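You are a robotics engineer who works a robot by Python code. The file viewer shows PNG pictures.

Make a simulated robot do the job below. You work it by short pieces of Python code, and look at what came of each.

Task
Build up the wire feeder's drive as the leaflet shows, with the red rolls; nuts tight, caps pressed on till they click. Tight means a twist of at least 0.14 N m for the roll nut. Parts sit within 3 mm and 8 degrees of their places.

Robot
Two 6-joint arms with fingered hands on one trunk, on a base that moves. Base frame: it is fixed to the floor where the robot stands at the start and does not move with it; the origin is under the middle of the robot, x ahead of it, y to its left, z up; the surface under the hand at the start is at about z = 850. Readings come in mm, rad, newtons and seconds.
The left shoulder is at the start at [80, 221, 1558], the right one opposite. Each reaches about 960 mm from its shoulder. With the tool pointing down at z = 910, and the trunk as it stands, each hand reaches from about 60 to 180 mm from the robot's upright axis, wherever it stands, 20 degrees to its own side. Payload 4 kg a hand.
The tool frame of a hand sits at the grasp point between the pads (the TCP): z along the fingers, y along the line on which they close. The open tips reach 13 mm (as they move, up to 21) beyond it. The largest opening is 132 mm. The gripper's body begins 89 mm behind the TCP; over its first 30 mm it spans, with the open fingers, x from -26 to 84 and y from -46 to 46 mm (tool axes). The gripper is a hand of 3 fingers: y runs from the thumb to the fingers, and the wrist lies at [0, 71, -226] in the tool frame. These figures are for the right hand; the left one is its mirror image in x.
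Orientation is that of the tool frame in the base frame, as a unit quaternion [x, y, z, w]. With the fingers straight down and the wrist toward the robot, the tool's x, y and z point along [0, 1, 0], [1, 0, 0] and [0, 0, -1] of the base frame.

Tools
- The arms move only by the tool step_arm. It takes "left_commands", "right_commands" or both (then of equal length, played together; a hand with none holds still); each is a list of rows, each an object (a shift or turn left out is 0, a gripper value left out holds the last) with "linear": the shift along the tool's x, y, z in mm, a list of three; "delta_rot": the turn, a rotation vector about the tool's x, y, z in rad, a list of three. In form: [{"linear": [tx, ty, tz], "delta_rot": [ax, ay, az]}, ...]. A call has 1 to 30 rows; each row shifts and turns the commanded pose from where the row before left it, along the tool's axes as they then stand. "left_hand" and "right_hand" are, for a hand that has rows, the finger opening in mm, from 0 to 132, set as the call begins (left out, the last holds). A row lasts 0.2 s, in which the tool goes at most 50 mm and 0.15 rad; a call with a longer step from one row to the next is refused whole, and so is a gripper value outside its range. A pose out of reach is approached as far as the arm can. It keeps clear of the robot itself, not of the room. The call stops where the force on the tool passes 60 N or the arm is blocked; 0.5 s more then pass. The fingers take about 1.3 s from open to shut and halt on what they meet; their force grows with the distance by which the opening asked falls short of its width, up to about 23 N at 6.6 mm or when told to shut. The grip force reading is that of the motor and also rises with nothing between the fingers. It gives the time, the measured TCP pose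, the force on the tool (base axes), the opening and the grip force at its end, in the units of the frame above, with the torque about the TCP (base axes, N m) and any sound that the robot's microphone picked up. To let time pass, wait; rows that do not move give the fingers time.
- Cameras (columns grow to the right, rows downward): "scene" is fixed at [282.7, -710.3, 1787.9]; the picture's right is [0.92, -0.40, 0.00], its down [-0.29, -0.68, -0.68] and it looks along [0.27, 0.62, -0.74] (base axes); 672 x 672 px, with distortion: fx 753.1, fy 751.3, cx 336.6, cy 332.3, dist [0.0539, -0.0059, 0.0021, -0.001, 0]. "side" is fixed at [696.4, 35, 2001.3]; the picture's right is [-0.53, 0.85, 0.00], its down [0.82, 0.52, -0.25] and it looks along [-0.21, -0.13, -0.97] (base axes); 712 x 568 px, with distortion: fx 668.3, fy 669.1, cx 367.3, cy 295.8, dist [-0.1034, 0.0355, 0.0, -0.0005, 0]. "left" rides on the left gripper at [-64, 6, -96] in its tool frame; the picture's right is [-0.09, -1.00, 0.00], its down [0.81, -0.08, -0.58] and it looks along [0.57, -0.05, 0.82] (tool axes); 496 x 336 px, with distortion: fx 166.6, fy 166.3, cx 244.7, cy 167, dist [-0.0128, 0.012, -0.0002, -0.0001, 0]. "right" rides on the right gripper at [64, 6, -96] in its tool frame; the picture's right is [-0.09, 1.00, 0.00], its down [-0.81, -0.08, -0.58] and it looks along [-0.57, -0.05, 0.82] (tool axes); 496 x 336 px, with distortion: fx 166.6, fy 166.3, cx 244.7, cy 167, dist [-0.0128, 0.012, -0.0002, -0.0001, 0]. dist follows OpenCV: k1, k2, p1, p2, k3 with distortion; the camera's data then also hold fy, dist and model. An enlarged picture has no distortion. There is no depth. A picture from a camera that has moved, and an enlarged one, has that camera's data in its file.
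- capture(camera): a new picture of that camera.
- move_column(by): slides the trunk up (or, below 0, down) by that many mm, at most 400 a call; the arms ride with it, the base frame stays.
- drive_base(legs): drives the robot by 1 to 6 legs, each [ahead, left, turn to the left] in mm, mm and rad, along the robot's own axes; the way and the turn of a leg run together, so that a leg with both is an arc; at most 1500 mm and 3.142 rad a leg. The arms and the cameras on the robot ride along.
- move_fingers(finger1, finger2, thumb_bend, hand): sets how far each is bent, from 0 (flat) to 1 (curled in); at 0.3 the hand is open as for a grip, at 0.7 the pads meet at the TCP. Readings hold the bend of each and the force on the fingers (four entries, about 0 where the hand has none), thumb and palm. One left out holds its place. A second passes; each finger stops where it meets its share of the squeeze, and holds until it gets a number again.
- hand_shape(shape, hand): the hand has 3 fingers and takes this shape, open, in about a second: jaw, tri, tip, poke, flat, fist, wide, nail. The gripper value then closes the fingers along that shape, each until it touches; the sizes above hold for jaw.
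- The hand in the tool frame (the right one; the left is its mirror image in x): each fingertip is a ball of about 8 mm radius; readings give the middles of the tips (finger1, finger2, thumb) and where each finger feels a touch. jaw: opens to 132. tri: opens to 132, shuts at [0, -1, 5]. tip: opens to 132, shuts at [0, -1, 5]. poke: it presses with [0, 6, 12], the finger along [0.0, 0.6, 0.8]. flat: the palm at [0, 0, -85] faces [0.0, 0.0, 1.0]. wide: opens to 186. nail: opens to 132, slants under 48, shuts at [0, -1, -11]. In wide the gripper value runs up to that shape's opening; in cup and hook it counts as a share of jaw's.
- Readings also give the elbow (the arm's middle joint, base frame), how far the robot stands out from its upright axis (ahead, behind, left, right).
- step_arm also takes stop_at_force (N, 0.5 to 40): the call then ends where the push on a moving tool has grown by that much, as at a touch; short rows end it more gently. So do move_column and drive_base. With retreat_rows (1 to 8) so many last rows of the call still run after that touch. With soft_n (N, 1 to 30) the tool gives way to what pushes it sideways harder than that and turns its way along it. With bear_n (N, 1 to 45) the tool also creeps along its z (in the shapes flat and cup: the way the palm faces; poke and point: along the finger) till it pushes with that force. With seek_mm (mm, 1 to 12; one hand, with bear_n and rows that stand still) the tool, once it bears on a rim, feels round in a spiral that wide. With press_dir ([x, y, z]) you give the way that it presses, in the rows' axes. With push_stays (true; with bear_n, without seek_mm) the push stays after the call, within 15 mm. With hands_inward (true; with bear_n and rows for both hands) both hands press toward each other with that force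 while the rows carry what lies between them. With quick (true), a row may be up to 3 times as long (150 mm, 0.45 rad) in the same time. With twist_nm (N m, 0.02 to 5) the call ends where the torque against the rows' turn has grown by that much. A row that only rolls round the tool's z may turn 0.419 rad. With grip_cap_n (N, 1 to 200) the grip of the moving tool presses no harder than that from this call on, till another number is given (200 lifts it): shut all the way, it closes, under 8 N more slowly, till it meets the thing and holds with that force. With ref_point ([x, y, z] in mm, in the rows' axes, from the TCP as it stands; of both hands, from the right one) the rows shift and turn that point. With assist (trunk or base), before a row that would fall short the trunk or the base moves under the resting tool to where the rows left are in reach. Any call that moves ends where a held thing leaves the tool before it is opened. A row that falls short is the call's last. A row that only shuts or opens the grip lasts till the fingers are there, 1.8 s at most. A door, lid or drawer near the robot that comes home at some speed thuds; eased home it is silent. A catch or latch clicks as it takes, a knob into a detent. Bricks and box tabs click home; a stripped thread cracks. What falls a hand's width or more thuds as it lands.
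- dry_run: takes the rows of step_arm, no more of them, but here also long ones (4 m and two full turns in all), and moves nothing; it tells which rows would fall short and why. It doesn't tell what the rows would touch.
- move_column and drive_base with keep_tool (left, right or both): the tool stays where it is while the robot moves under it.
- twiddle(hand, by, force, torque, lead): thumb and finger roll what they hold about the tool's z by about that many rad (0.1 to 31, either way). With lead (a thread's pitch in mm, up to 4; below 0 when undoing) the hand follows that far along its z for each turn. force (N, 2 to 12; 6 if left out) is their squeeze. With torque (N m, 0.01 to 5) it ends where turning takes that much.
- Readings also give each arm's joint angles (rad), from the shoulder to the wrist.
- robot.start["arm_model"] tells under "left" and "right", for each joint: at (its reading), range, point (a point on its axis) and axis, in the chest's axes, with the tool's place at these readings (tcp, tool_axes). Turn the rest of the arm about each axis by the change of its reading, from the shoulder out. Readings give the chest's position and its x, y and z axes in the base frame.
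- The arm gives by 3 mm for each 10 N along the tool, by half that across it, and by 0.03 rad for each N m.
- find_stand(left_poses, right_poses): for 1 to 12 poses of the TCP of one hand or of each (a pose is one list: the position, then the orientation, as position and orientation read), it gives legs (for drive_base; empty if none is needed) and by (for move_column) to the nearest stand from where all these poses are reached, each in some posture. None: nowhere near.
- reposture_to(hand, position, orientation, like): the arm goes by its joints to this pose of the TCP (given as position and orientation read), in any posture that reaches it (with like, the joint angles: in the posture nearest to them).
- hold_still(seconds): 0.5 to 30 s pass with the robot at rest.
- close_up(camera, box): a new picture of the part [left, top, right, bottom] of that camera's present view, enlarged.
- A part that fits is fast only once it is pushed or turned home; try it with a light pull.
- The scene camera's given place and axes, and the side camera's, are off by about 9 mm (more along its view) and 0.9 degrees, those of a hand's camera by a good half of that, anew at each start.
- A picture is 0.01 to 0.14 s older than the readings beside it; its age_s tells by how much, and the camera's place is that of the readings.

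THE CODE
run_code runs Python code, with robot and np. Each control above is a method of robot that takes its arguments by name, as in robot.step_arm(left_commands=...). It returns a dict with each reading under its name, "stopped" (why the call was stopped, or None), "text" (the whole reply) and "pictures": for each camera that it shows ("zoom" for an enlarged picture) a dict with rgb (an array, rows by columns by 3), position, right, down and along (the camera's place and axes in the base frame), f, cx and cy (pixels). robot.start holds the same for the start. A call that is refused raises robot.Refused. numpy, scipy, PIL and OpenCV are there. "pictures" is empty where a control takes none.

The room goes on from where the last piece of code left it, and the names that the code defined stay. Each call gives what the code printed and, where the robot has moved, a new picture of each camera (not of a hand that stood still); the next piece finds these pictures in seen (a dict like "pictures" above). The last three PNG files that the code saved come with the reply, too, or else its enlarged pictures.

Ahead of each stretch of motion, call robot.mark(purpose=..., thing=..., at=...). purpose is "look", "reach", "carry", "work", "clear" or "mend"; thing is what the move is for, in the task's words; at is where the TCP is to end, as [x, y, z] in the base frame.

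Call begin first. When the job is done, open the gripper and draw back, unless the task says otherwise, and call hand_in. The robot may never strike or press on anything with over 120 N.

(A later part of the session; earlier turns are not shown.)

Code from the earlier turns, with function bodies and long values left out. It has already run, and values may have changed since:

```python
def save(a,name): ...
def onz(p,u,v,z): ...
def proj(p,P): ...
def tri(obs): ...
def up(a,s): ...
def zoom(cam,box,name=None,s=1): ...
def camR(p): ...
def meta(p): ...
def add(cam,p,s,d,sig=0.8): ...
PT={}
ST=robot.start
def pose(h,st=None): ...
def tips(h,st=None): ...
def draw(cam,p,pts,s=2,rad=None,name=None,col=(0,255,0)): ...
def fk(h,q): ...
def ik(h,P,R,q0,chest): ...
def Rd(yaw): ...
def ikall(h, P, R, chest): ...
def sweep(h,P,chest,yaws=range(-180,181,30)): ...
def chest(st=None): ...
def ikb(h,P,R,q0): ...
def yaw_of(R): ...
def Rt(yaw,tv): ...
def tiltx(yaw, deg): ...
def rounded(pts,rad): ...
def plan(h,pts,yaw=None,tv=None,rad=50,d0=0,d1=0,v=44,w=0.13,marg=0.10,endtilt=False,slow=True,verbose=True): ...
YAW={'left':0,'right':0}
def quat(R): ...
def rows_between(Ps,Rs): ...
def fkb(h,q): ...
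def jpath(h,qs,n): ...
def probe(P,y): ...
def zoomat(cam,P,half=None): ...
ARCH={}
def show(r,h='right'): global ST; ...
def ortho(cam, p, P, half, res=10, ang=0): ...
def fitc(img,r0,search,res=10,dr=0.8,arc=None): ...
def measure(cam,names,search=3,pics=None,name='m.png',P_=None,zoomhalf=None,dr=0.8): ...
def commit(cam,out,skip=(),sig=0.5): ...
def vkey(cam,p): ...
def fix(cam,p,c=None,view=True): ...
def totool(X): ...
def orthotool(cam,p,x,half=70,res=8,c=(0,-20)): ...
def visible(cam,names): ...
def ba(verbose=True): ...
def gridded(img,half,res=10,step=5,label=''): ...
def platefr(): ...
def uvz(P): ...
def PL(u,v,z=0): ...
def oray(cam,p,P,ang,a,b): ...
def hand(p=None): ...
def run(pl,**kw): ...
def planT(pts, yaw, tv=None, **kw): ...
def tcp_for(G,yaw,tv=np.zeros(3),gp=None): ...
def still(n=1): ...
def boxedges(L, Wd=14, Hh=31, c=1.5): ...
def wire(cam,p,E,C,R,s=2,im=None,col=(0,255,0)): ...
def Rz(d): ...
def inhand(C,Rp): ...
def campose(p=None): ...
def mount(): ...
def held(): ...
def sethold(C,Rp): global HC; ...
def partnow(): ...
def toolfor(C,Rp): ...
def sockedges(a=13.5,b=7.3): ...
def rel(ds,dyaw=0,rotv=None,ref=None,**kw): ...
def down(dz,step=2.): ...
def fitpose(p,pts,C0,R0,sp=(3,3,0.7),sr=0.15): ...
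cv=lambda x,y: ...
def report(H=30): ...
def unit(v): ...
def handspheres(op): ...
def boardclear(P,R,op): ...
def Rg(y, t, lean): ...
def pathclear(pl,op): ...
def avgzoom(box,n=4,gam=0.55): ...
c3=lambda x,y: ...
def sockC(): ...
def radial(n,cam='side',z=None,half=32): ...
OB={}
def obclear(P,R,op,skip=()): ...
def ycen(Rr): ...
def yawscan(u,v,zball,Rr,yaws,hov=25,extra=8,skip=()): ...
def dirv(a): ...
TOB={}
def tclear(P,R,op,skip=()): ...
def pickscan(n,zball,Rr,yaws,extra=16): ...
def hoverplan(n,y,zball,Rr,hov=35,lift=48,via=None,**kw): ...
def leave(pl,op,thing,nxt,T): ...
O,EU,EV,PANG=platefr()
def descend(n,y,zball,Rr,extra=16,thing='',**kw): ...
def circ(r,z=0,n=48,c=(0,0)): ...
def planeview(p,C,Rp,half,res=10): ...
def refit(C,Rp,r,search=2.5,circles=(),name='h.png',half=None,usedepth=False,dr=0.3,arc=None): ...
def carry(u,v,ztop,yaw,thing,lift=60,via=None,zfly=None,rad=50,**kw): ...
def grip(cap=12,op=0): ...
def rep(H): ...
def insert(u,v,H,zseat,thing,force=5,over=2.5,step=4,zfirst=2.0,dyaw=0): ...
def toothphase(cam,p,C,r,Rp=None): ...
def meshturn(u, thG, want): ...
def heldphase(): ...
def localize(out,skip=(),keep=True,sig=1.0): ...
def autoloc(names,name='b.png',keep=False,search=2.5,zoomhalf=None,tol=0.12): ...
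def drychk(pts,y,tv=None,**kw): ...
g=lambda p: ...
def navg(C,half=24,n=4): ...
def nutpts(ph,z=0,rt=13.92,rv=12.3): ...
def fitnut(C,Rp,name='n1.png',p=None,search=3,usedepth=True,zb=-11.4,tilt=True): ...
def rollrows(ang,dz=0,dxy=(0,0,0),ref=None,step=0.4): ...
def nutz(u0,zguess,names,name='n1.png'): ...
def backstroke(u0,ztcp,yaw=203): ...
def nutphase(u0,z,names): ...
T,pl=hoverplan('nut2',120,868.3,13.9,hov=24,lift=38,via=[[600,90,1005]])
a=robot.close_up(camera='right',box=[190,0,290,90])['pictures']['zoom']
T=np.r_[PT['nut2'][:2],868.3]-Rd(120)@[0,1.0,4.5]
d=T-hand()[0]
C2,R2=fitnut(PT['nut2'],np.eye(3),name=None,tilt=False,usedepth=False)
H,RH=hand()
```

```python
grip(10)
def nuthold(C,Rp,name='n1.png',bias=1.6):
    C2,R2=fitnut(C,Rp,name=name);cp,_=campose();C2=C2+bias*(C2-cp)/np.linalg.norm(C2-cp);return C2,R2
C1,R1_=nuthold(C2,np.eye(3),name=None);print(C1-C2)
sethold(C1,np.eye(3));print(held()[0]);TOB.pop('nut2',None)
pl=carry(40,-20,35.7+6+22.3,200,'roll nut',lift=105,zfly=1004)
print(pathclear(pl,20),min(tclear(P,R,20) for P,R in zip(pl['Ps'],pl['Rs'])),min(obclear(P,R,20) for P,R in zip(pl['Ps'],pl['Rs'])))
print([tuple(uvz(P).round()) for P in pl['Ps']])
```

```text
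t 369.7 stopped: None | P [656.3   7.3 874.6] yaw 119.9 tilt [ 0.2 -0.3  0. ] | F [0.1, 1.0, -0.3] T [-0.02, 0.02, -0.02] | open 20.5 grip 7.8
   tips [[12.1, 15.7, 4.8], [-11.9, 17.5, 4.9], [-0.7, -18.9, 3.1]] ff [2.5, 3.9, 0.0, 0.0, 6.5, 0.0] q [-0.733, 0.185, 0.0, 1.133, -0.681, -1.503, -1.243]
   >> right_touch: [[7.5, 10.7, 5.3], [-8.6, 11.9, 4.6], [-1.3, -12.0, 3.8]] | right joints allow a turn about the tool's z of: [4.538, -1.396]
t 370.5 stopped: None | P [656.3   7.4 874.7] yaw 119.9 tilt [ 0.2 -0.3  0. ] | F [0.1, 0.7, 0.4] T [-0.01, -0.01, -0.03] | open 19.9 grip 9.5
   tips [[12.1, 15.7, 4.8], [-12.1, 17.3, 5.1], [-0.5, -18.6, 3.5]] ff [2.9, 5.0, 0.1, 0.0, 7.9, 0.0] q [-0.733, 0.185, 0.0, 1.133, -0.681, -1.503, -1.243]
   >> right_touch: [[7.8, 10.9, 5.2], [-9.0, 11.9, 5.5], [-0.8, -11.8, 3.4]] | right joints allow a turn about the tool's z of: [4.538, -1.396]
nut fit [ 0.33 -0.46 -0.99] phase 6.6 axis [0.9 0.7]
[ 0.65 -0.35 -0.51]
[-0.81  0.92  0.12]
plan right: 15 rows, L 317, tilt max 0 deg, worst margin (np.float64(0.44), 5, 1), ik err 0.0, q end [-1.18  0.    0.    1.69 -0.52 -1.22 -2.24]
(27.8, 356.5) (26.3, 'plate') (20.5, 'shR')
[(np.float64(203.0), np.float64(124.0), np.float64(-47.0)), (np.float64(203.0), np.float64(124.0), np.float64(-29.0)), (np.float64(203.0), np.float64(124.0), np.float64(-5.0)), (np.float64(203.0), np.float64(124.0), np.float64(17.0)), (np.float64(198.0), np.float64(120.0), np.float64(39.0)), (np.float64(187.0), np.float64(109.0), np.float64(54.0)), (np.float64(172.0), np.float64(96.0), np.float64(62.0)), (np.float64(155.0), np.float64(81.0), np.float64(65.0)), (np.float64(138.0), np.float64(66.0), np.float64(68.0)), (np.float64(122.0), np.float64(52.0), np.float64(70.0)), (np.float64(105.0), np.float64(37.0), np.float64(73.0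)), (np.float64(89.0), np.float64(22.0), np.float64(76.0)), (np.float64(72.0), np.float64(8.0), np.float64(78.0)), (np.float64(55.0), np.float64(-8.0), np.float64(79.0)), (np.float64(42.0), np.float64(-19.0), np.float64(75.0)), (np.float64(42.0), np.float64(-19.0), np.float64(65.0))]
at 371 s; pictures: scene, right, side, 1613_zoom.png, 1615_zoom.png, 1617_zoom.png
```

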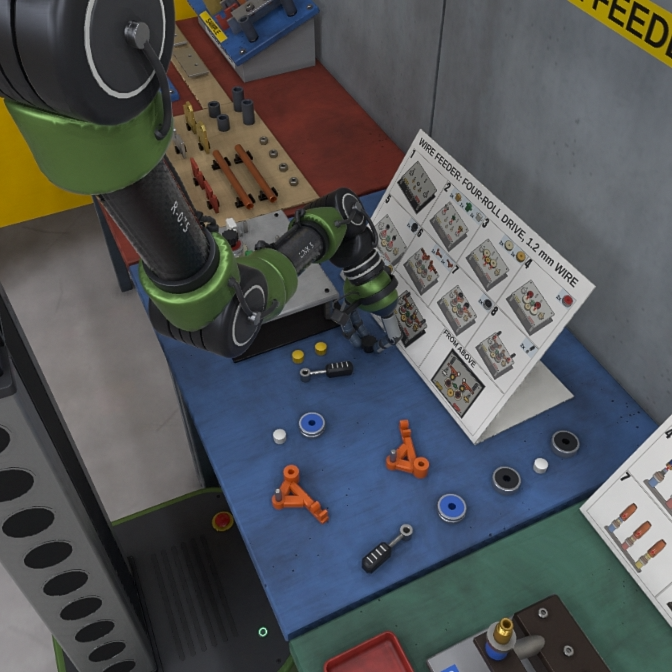

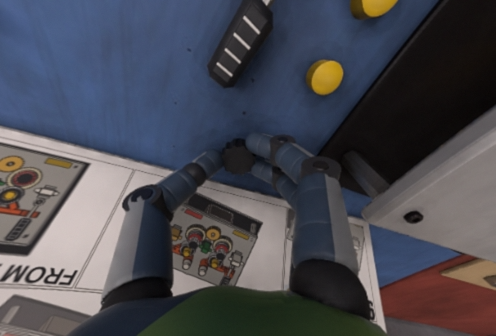

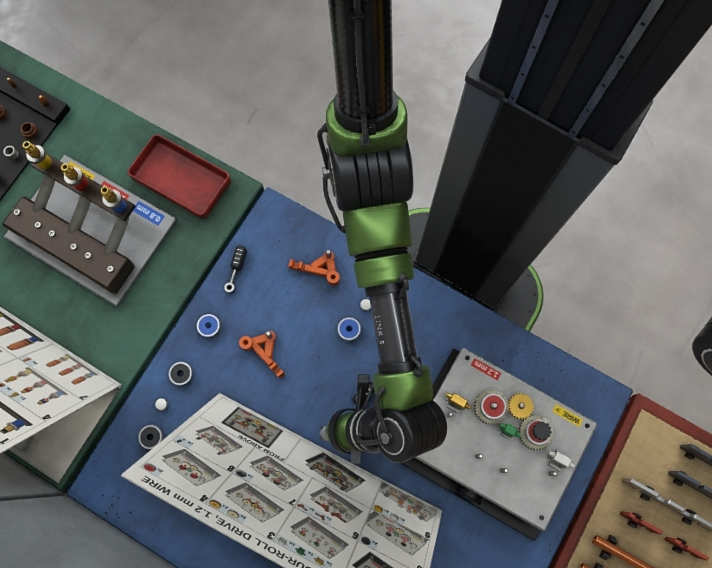

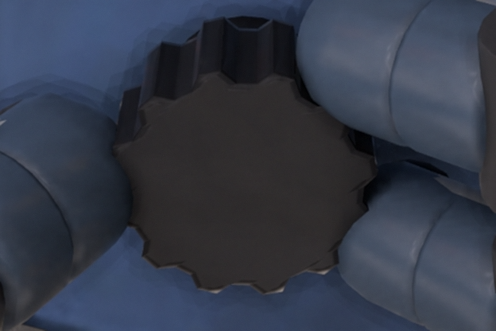

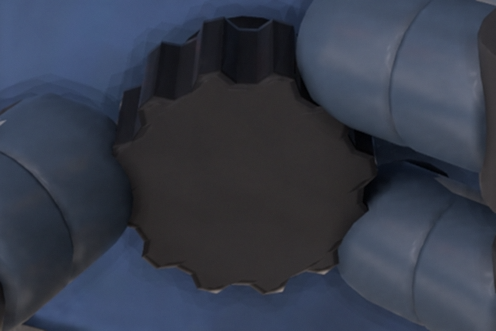

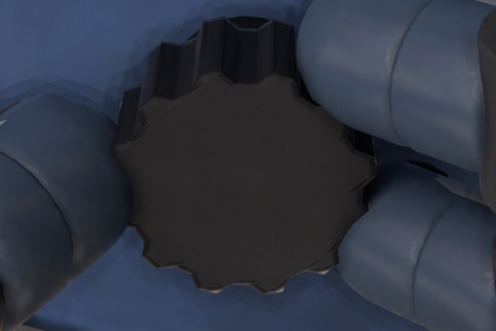

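```python
run(pl)
autoloc(['pvR','tpR','sBR','sFR'])
C,Rp=partnow();C2,R2=nuthold(C,Rp);sethold(C2,R2);rep(22.3);print(uvz(hand()[0]))
```

```text
t 374.0 stopped: None | P [508.9 164.3 985.4] yaw 199.6 tilt [0.33 0.47 0.  ] | F [0.0, 0.4, 0.2] T [0.0, 0.0, -0.02] | open 18.5 grip 10.4
   tips [[12.4, 15.6, 4.7], [-12.1, 17.3, 5.1], [-0.5, -18.6, 3.5]] ff [3.8, 5.3, 0.1, 0.0, 8.8, 0.0] q [-1.196, 0.005, 0.0, 1.684, -0.531, -1.23, -2.225]
   >> right_touch: [[8.0, 10.9, 5.1], [-9.4, 11.8, 4.9], [-1.4, -11.4, 4.1]] | right joints allow a turn about the tool's z of: [1.222, -0.524]
skipped ['sFR']
view [ 0.63  0.6  -1.36  0.51 -0.36  0.69] resid {'pvR': 0.5, 'tpR': 0.7, 'sBR': 1.0}
nut fit [ 0.1  -0.04 -1.32] phase 6.5 axis [-0.5  1.7]
top [ 40.97 -20.9   64.26] bottom [ 41.65 -20.72  41.97]
[ 41.7  -19.81  64.59]
at 374 s; pictures: scene, right, side, b.png, n1.png
```

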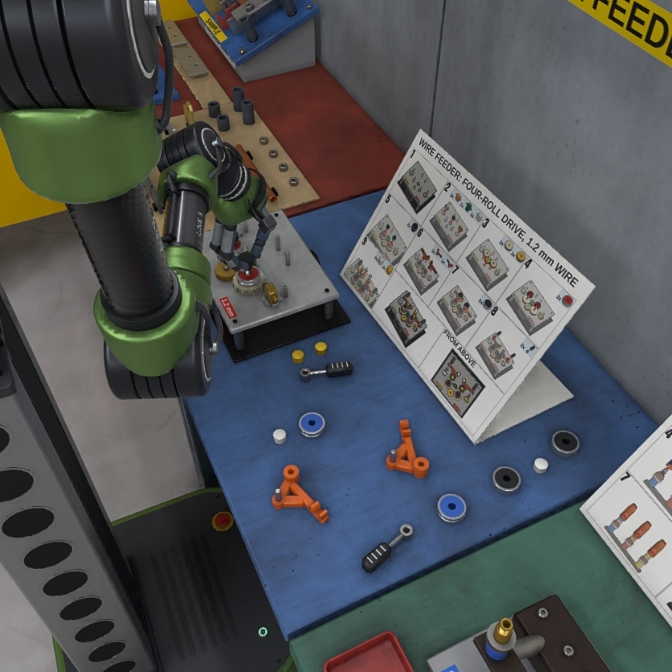

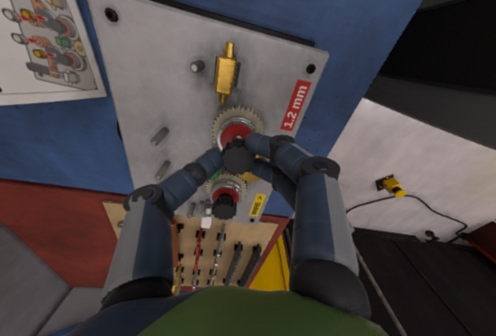

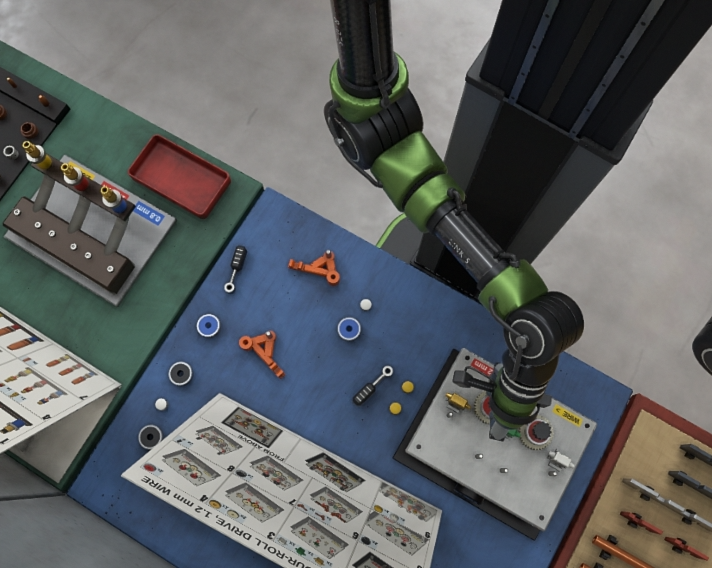

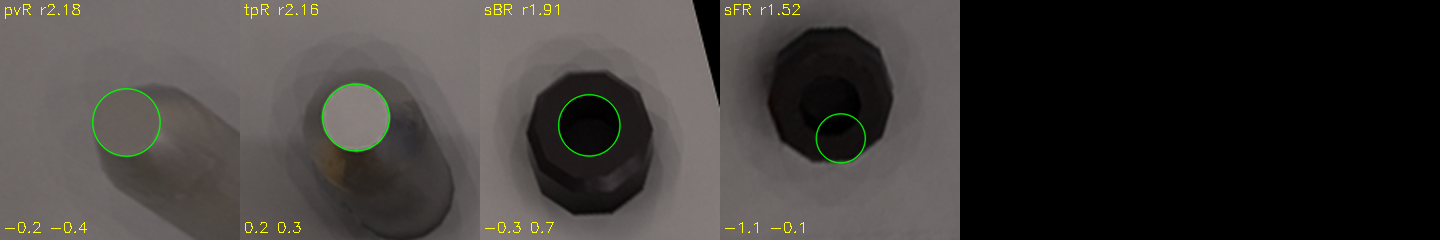

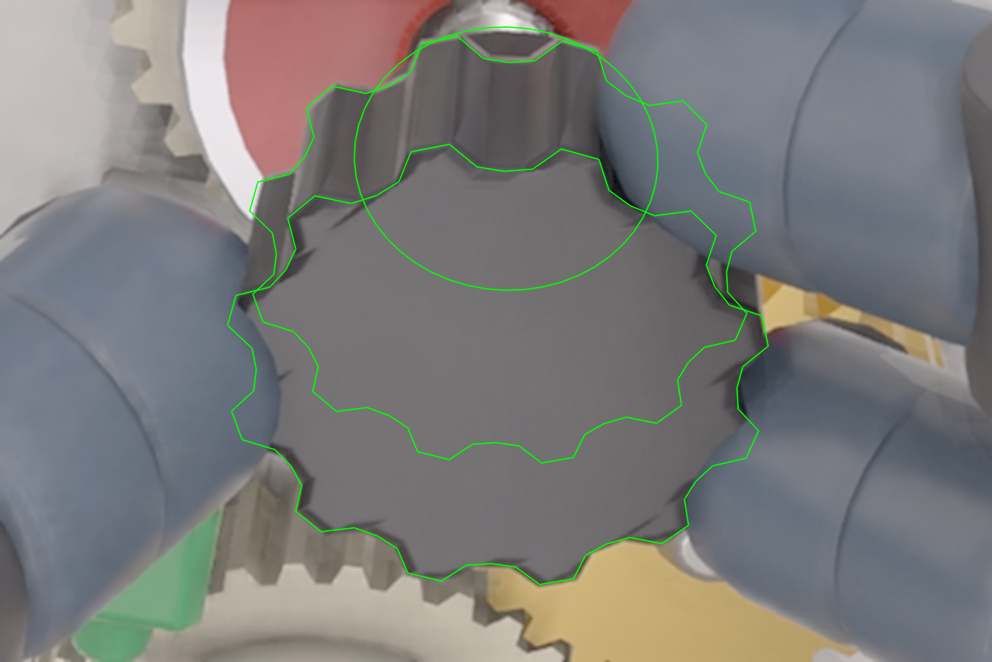

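```python
insert(40.2,-20,22.3,30,'roll nut',force=4,over=0.5,step=1.5,zfirst=3)
autoloc(['pvR','tpR','sBR'],name=None)
C,Rp=partnow();C2,R2=nuthold(C,Rp);sethold(C2,R2);rep(22.3);print(uvz(hand()[0]))
```

```text
top [ 40.97 -20.9   64.26] bottom [ 41.65 -20.72  41.97]
t 376.4 stopped: stopped in row 8 (right hand): the force on the tool changed by as much as was asked; the commanded pose now lies on the row's line, as far along as the tool got | P [509.4 165.  977.1] yaw 199.8 tilt [0.4  0.56 0.  ] | F [-0.2, 0.8, -0.2] T [0.01, -0.02, 0.06] | open 18.6 grip 9.6
   tips [[12.4, 15.6, 4.7], [-12.1, 17.3, 5.1], [-0.5, -18.6, 3.5]] ff [4.3, 6.1, 0.0, 0.0, 9.1, 0.0] q [-1.192, 0.009, 0.0, 1.653, -0.534, -1.204, -2.213]
   >> right_touch: [[7.5, 10.6, 5.2], [-8.4, 11.9, 5.1], [-1.4, -11.7, 3.9]] | right joints allow a turn about the tool's z of: [1.396, -0.524] | stopped in row 8 (right hand): the force on the tool changed by as much as was asked; the commanded pose now lies on the row's line, as far along as the tool got
view [ 0.36 -0.57 -0.18  0.37  0.1   1.74] resid {'pvR': 0.2, 'tpR': 0.5, 'sBR': 0.7}
nut fit [-0.04  0.05 -1.58] phase 6.4 axis [-0.3  1. ]
top [ 39.83 -19.96  54.77] bottom [ 40.23 -19.85  32.47]
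[ 40.55 -18.81  55.12]
at 376 s; pictures: scene, right, side, n1.png
```

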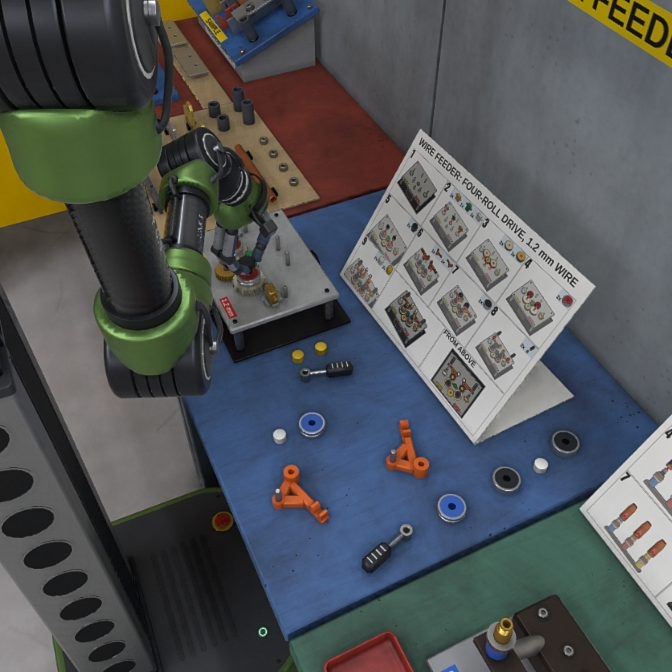

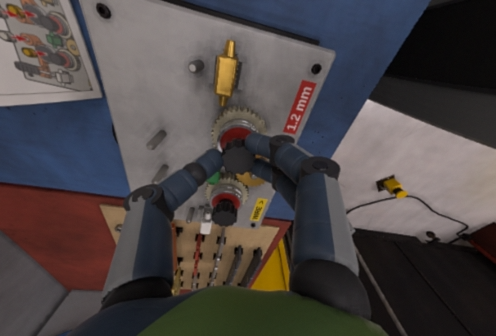

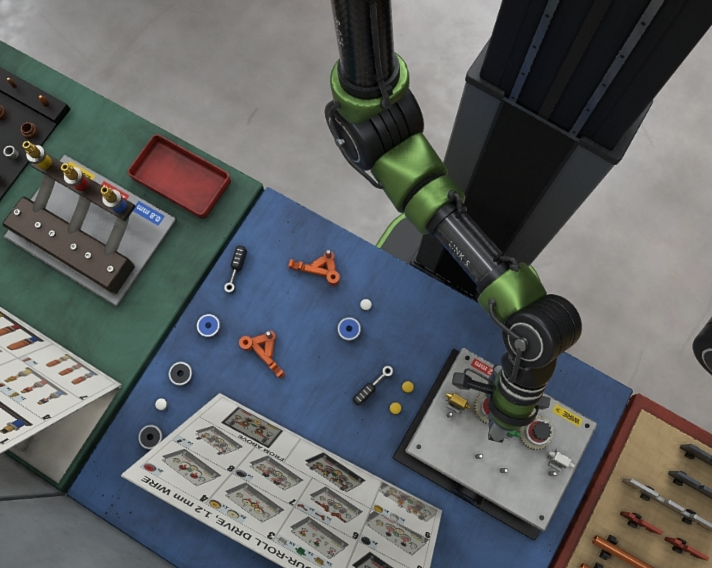

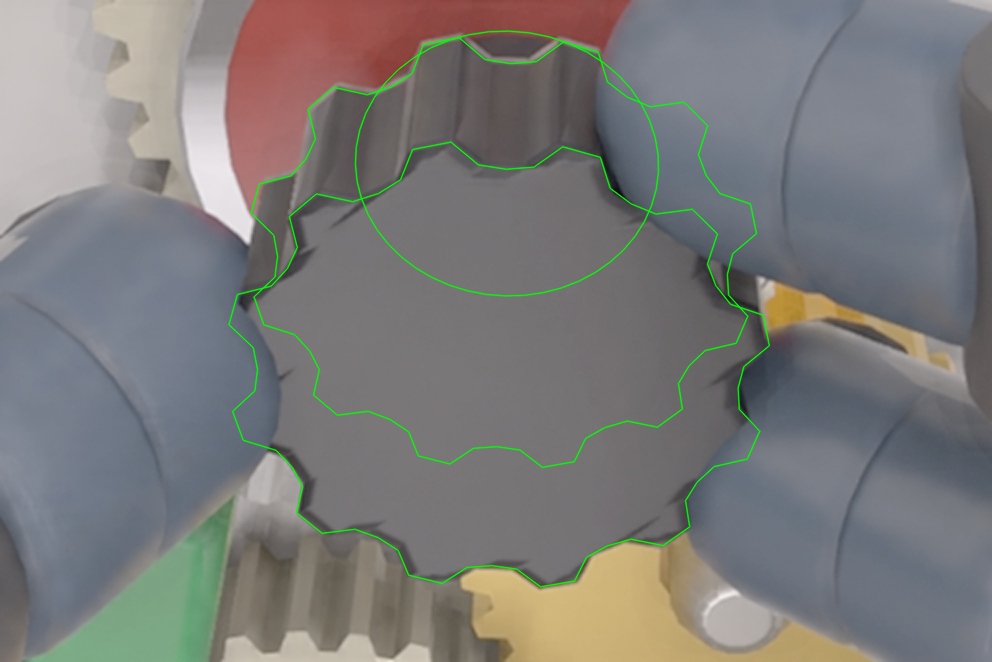

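```python
robot.mark(purpose='work',thing='roll nut',at=list(pose('right')[0]-[0,0,5]))
OFF={};OFF[200]=pose('right')[0]-hand()[0]
H,RH=hand();ref=RH.T@(PL(39.9,-20,55)-H);ref[2]=0;print(ref)
r=show(robot.step_arm(right_commands=rollrows(np.radians(75),dz=0.9,ref=ref,step=0.17),twist_nm=0.2))
z=nutz(39.9,54.5,['tpR','sFR','sBR']);OFF[125]=pose('right')[0]-hand()[0];print(OFF)
```

```text
[-0.98  0.93  0.  ]
t 378.6 stopped: None | P [507.9 164.8 974.5] yaw 125.3 tilt [0.47 0.03 0.  ] | F [0.9, -1.8, 1.3] T [0.0, -0.04, 0.0] | open 19.1 grip 9.8
   tips [[12.4, 15.6, 4.7], [-12.1, 17.3, 5.1], [-0.5, -18.6, 3.5]] ff [4.2, 5.5, 0.0, 0.0, 10.1, 0.0] q [-1.211, 0.241, 0.0, 1.365, -0.607, -1.962, -1.105]
   >> right_touch: [[7.6, 10.8, 4.8], [-9.2, 12.2, 4.9], [-1.6, -11.6, 4.6]] | right joints allow a turn about the tool's z of: [0.0, -1.92]
view [-0.54 -0.12 -0.27  0.99  0.13 -1.03] resid {'tpR': 0.7, 'sFR': 0.5, 'sBR': 0.4}
nut fit [-0.   -0.07 -1.84] phase 13.2 axis [0. 0.]
nut top (depth fit) [ 40.39 -20.93  56.03] on axis [ 39.96 -19.97  54.45] hand [ 41.04 -20.28  54.37]
{200: array([ 1.58, -0.21, -0.06]), 125: array([ 1.52,  0.13, -1.91])}
at 379 s; pictures: scene, right, side, n1.png
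```

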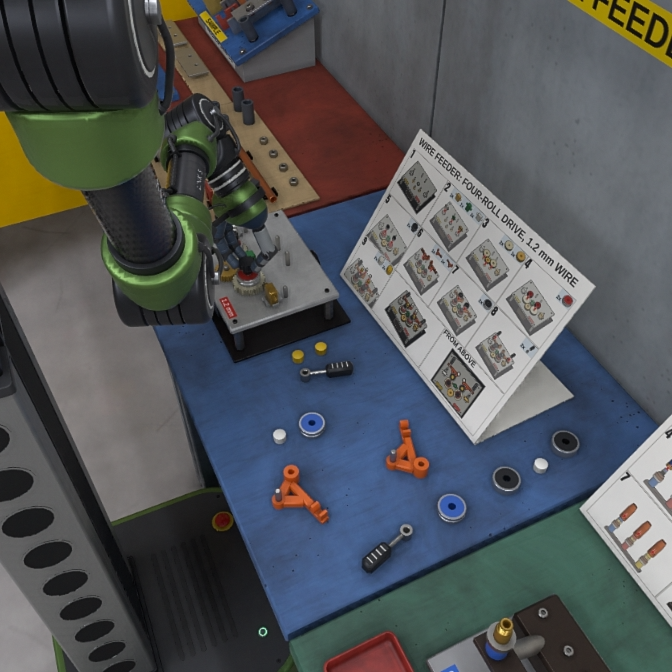

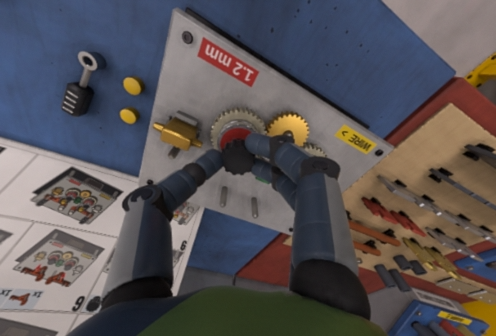

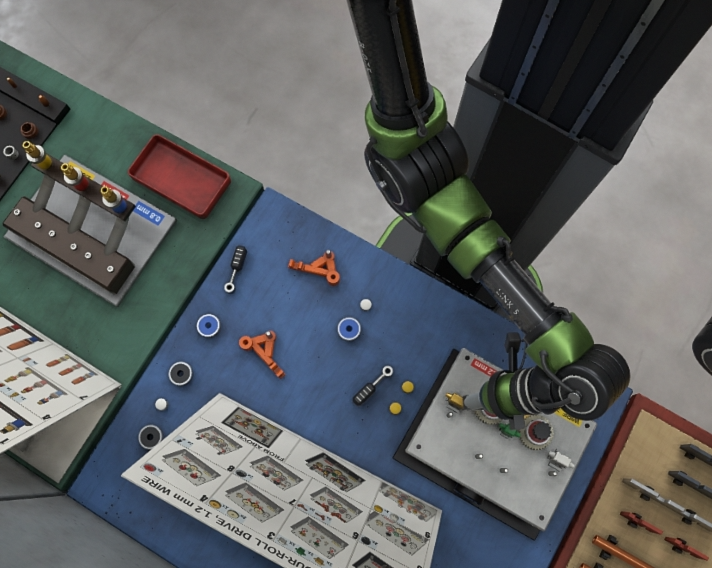

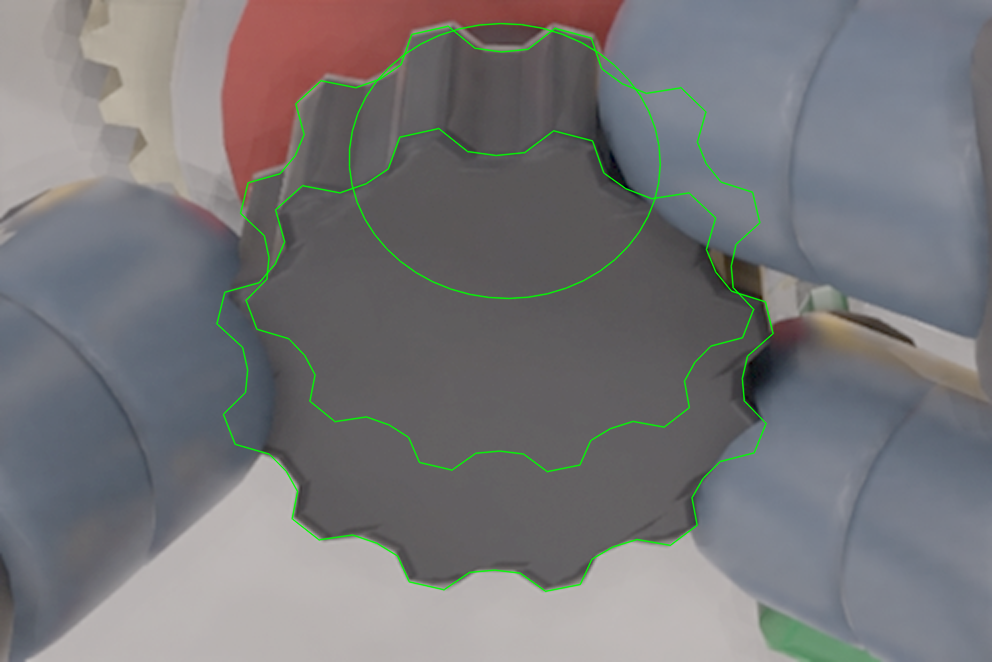

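```python
REF=np.array([0,1.0,0]);TURN=1.31
def brief(r,tag):
    global ST
    ST=r;P,R=pose('right');y,tv=yaw_of(R);y+=360*round((170-y)/360);YAW['right']=y
    print(tag,r['clock'],P,'yaw %.0f'%y,'F',r['right_force'],'Tz',r['right_ft_torque'][2],'op',r['right_opening'],r['right_grip_force'],[t[1] for t in r['right_fingertips']],r['stopped'] or '',[l for l in r['text'].split('\n') if 'sound' in l or 'heard' in l])
    return r
def strokes(n,cap=10,ang=95,step=0.19,twist=0.15,shift=np.zeros(3)):
    global TURN
    for i in range(n):
        back=np.radians(220-YAW['right']) if i==0 else np.radians(ang)
        rows=still(1)+rollrows(-back,ref=REF,dxy=shift if i==0 else np.zeros(3),step=0.34)
        r=brief(robot.step_arm(right_commands=rows,right_hand=33),'back')
        y0=YAW['right']
        r=brief(robot.step_arm(right_commands=still(1)+rollrows(np.radians(ang),dz=1.25*ang/360,ref=REF,step=step),right_hand=0,grip_cap_n=cap,twist_nm=twist),'turn')
        TURN+=np.radians(y0-YAW['right'])
        if r['stopped'] or np.linalg.norm(r['right_force'])>8: break
    print('turned',TURN)
H,RH=hand();sh=PL(39.9,-20,z-1.2)-RH@REF-H;print(sh)
strokes(4,shift=sh)
z=nutz(39.9,53,['tpR','sFR','sBR'])
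```

```text
[ 0.81  0.33 -1.13]
back 381.2 [508.  168.1 973.2] yaw 220 F [0.4, -0.5, 0.3] Tz 0.06 op 32.8 0.3 [23.9, 24.5, -26.0]  []
turn 384.2 [508.3 164.  973.5] yaw 125 F [-1.5, -0.5, -1.2] Tz 0.01 op 19.4 9.6 [17.5, 17.7, -17.6]  []
back 387.8 [508.4 164.6 973.4] yaw 219 F [-0.2, -0.9, -0.6] Tz 0.03 op 32.0 0.0 [24.2, 24.2, -25.4]  []
turn 391.1 [507.4 164.7 972.2] yaw 125 F [-1.3, 3.9, -0.3] Tz 0.02 op 19.2 10.2 [16.4, 17.6, -18.8]  []
back 393.8 [507.7 166.3 974.3] yaw 219 F [0.2, -0.1, 0.0] Tz -0.01 op 33.0 0.0 [24.8, 24.4, -24.6]  []
turn 396.8 [506.9 164.4 971.8] yaw 125 F [-4.7, 4.4, 0.0] Tz 0.04 op 22.0 10.2 [14.6, 17.2, -19.1]  []
back 399.9 [508.  167.3 972.8] yaw 219 F [-0.2, 0.9, 0.4] Tz 0.01 op 33.6 0.0 [23.8, 24.2, -25.7]  []
turn 403.3 [508.4 164.7 972.1] yaw 124 F [-0.6, 4.0, -0.3] Tz 0.06 op 20.0 9.7 [16.2, 16.7, -18.4]  []
turned 7.939292361514904
skipped ['sBR']
view [ 0.63 -0.07 -0.43  0.48  0.76 -0.66] resid {'tpR': 0.6, 'sFR': 0.3}
nut fit [ 0.02 -0.12 -2.23] phase 8.3 axis [0. 0.]
nut top (depth fit) [ 40.52 -21.11  54.86] on axis [ 40.01 -19.95  52.95] hand [ 41.05 -19.95  51.3 ]
at 403 s; pictures: scene, right, side, n1.png
```

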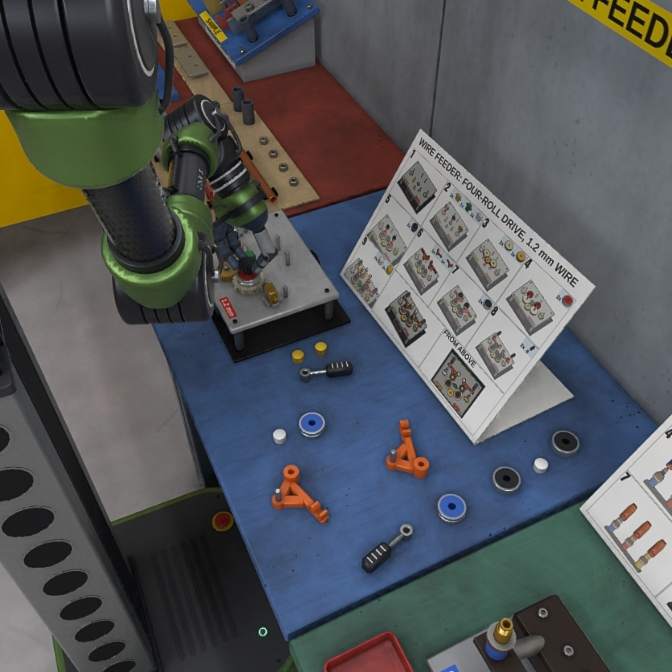

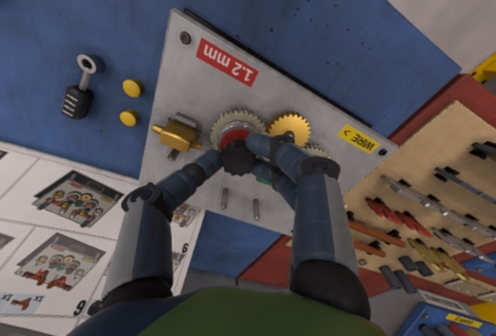

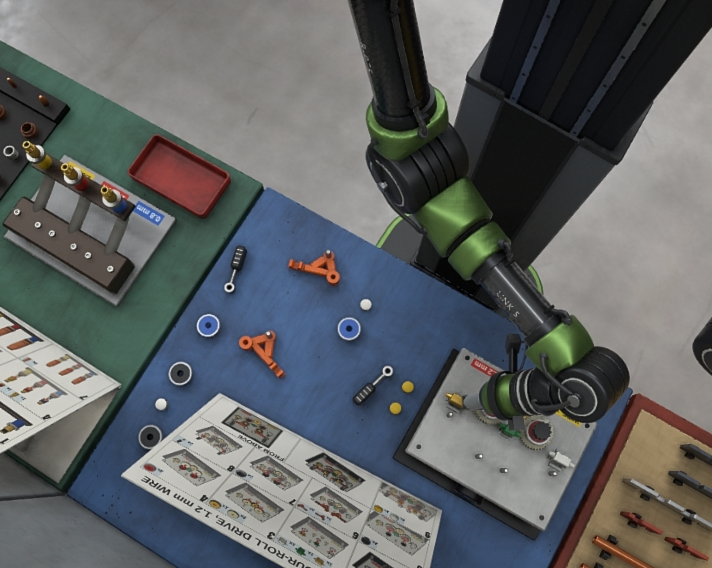

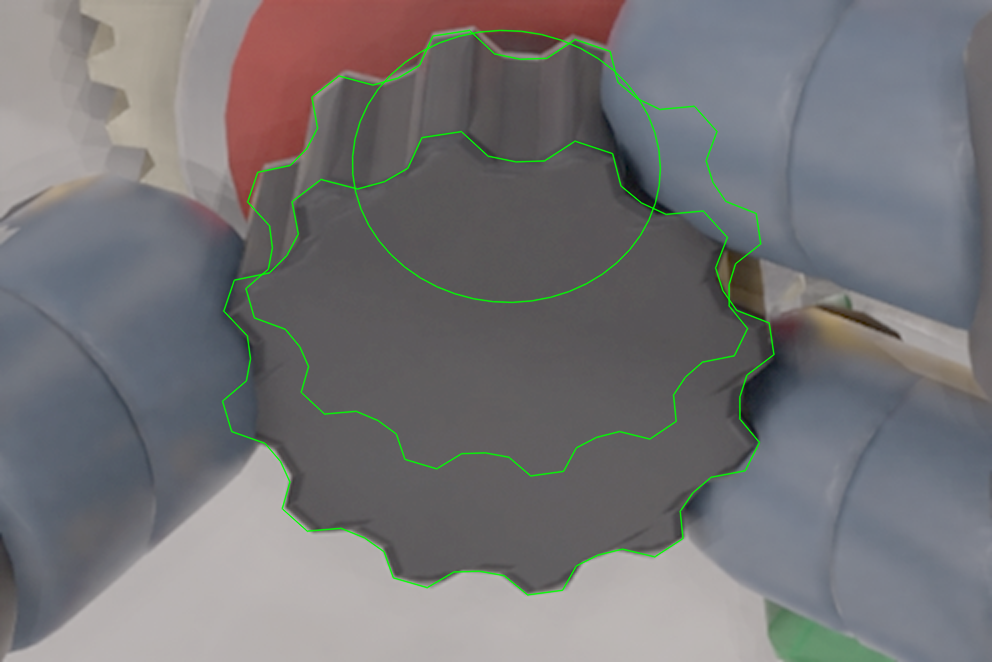

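```python
strokes(9,shift=np.array([-0.2,0.4,0]))
z=nutz(39.9,50,['tpR','sFR','sBR'])
```

```text
back 406.5 [507.9 167.1 973.4] yaw 220 F [1.1, 0.6, -0.2] Tz -0.02 op 33.2 0.0 [25.6, 23.8, -25.3]  []
turn 409.5 [508.  165.3 973.8] yaw 125 F [1.8, 3.8, 0.2] Tz 0.0 op 19.3 10.1 [17.3, 17.2, -18.8]  []
back 412.6 [507.7 165.7 973.1] yaw 220 F [-0.1, -0.2, -0.4] Tz 0.01 op 33.7 0.0 [24.0, 24.1, -26.3]  []
turn 416.2 [507.  165.1 973.6] yaw 125 F [-2.5, 4.0, -0.4] Tz 0.01 op 20.8 9.6 [15.0, 16.3, -20.4]  []
back 419.2 [508.3 165.4 973.8] yaw 220 F [-0.2, 0.1, 0.2] Tz -0.03 op 31.9 0.0 [23.4, 25.1, -26.6]  []
turn 422.2 [507.4 164.6 972.8] yaw 125 F [-2.8, 3.9, -0.4] Tz 0.01 op 18.3 10.1 [14.1, 16.6, -19.0]  []
back 425.3 [507.1 165.1 974.9] yaw 220 F [0.7, -0.4, 0.5] Tz -0.01 op 34.0 0.0 [24.5, 25.9, -25.0]  []
turn 428.6 [505.9 165.3 972.5] yaw 125 F [-5.6, 4.4, 0.3] Tz 0.06 op 20.2 10.3 [13.7, 16.2, -20.5]  []
back 432.0 [506.5 164.9 974. ] yaw 220 F [0.4, -0.7, -0.6] Tz 0.0 op 33.9 0.0 [24.8, 23.8, -25.1]  []
turn 435.2 [507.  165.5 972.4] yaw 125 F [-3.7, 6.2, 0.1] Tz 0.02 op 19.5 9.9 [14.2, 14.6, -21.0]  []
back 438.3 [506.8 164.1 972.7] yaw 220 F [-0.3, -0.3, 0.3] Tz -0.03 op 32.2 0.0 [24.0, 25.5, -24.1]  []
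turn 441.4 [507.2 163.8 972.1] yaw 125 F [-3.1, 6.0, -0.1] Tz 0.02 op 17.5 9.8 [13.9, 16.4, -19.8]  []
back 444.5 [506.2 164.1 974.3] yaw 220 F [0.5, -0.5, -0.4] Tz -0.01 op 33.6 0.0 [24.1, 25.3, -26.3]  []
turn 447.6 [505.6 165.7 973.1] yaw 125 F [-5.4, 7.2, 0.5] Tz 0.01 op 19.0 9.9 [13.2, 15.2, -21.9]  []
turned 19.543414582829058
skipped ['sBR']
view [ 0.6  -0.53 -1.05  1.1   0.77 -0.72] resid {'tpR': 0.7, 'sFR': 0.4}
nut fit [ 0.79  0.42 -0.84] phase 16.6 axis [0. 0.]
nut top (depth fit) [ 39.69 -19.62  50.7 ] on axis [ 39.86 -20.02  51.35] hand [ 40.22 -21.9   52.04]
at 448 s; pictures: scene, side, n1.png
```

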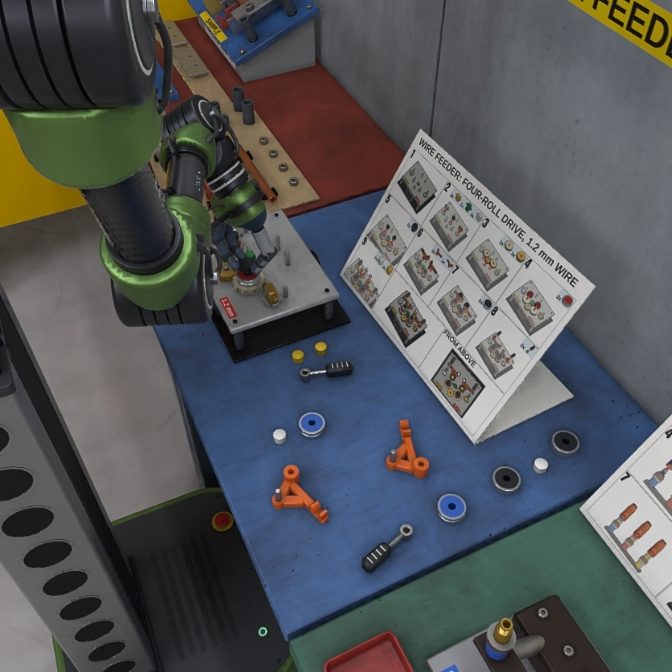

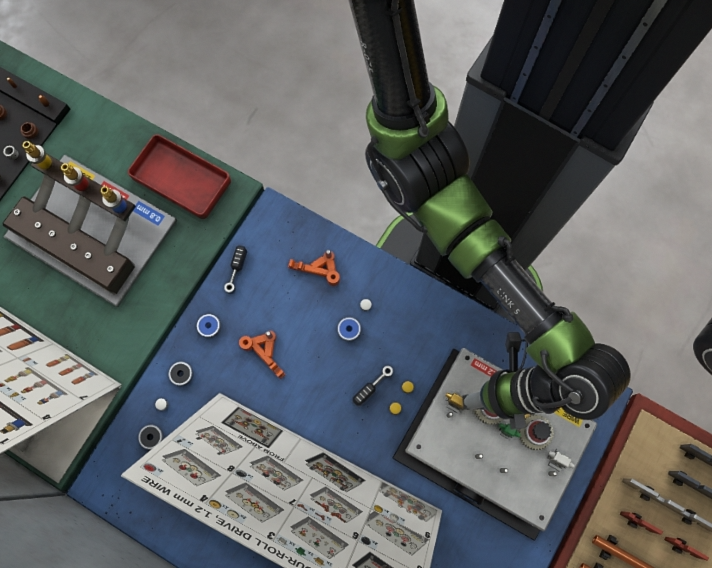

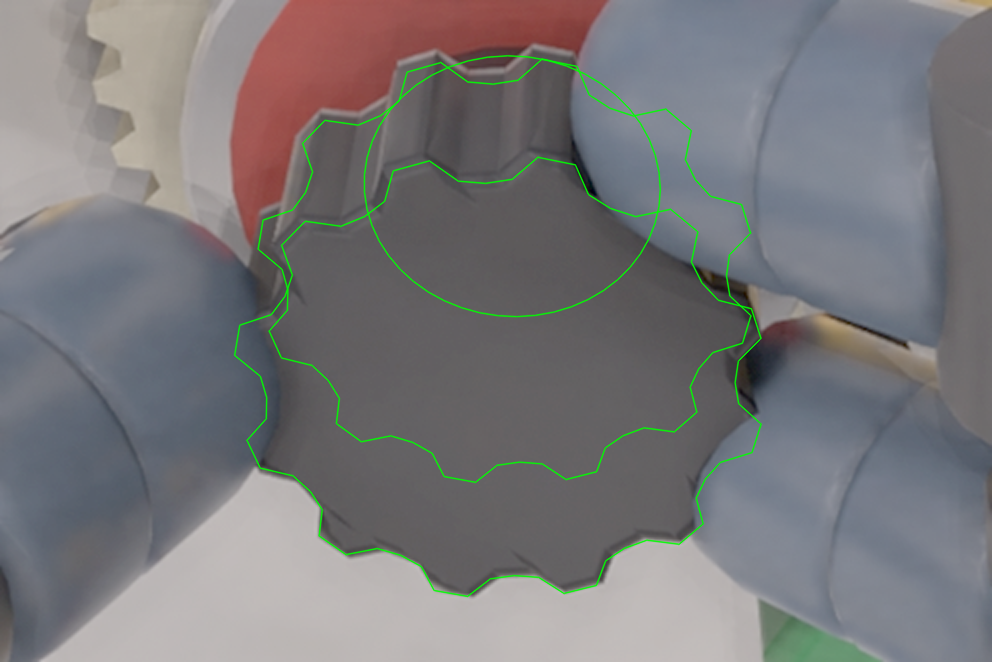

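```python
def strokes(n,z0,cap=12,ang=95,step=0.16,twist=0.1):
    global TURN
    A=PL(39.9,-20,0)
    for i in range(n):
        P,R=pose('right');Tg=np.r_[(A-Rd(220)@REF)[:2]+[1.5,0],O[2]+z0-1.3-0.33*i]
        rows=still(1)+rollrows(-np.radians(220-YAW['right']),dxy=Tg-P,step=0.34)
        r=brief(robot.step_arm(right_commands=rows,right_hand=33),'back')
        y0=YAW['right'];P,R=pose('right');Tg=np.r_[(A-Rd(220-ang)@REF)[:2]+[1.5,0],P[2]-0.4]
        r=brief(robot.step_arm(right_commands=still(1)+rollrows(np.radians(y0-220+ang),dxy=Tg-P,step=step),right_hand=0,grip_cap_n=cap,twist_nm=twist),'turn')
        TURN+=np.radians(y0-YAW['right'])
        if r['stopped'] or np.linalg.norm(r['right_force'])>9: break
    print('turned',TURN)
strokes(5,50.8)
```

```text
back 451.1 [509.4 164.8 973.3] yaw 220 F [0.2, 0.6, -0.2] Tz 0.02 op 32.5 0.1 [23.7, 25.1, -25.7]  []
turn 454.5 [505.7 162.6 970.7] yaw 125 F [-8.1, -0.2, -0.5] Tz 0.11 op 17.6 11.8 [13.4, 19.2, -17.9]  []
back 458.4 [512.1 167.8 973. ] yaw 220 F [-0.5, -0.5, -1.0] Tz 0.0 op 32.6 0.0 [25.0, 24.6, -25.5]  []
turn 462.1 [509.  162.1 971. ] yaw 125 F [-2.0, -4.3, -0.2] Tz 0.02 op 20.8 12.1 [16.9, 20.3, -15.8]  []
back 465.6 [508.8 169.8 972.8] yaw 220 F [0.1, 0.0, -0.5] Tz 0.02 op 34.0 0.0 [23.7, 23.9, -24.7]  []
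turn 469.4 [508.7 163.8 972.8] yaw 125 F [-1.4, 2.6, -0.6] Tz -0.01 op 21.5 12.1 [17.6, 17.5, -18.1]  []
back 471.8 [510.4 166.1 970.2] yaw 220 F [0.0, 0.2, -0.1] Tz -0.02 op 32.8 0.0 [23.9, 23.9, -26.3]  []
turn 475.6 [507.2 164.  968.7] yaw 125 F [0.5, -0.5, 0.4] Tz 0.09 op 18.9 11.8 [15.8, 17.4, -18.7] stopped in row 12 (right hand): the torque grew by the amount asked; the commanded pose is now the measured one []
turned 26.15853644368686
at 476 s; pictures: scene, right, side
```

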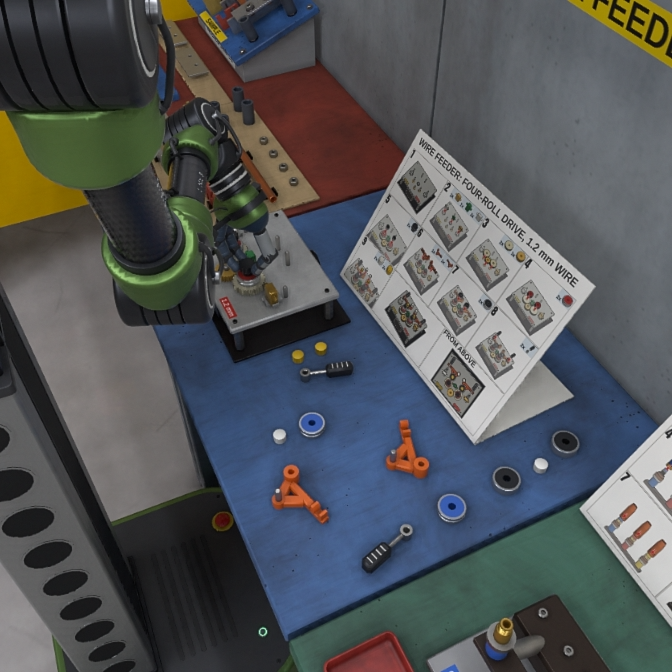

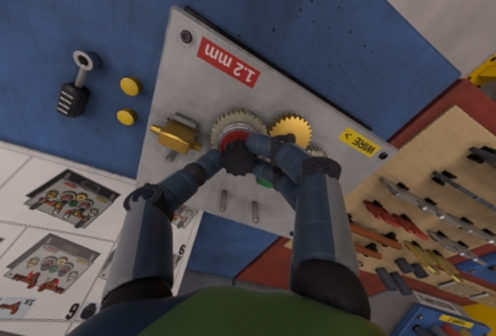

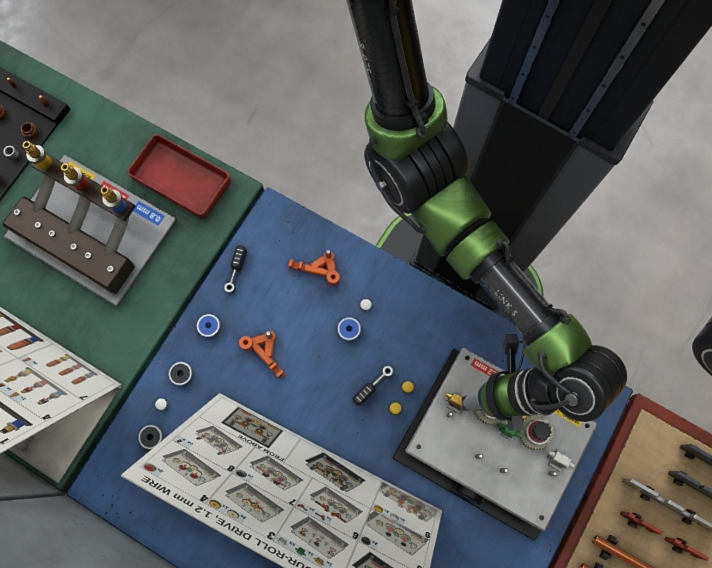

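```python
P,R=pose('right');A=PL(39.9,-20,0);Tg=np.r_[(A-Rd(180)@REF)[:2]+[1.5,0],O[2]+48]
brief(robot.step_arm(right_commands=still(1)+rollrows(-np.radians(180-YAW['right']),dxy=Tg-P,step=0.25),right_hand=33),'back')
z=nutz(39.9,49.5,['pvR','tpR','sBR'],name=None)
H,RH=hand();print('nut in tool',RH.T@(PL(39.9,-20,z)-H))
```

```text
back 478.1 [509.3 165.5 971.6] yaw 180 F [0.4, 0.1, -0.1] Tz -0.01 op 32.7 0.1 [23.7, 24.0, -26.6]  []
view [ 0.24 -0.35  0.4   0.38 -0.39  2.45] resid {'pvR': 0.5, 'tpR': 0.7, 'sBR': 0.4}
nut fit [0.44 0.47 1.53] phase 15.4 axis [0. 0.]
nut top (depth fit) [ 38.61 -19.39  48.22] on axis [ 39.97 -19.64  50.28] hand [ 40.1  -17.93  49.21]
nut in tool [-0.14  2.08 -1.06]
at 478 s; pictures: scene, right, side, 1766_zoom.png, 1768_zoom.png, 1770_zoom.png
```

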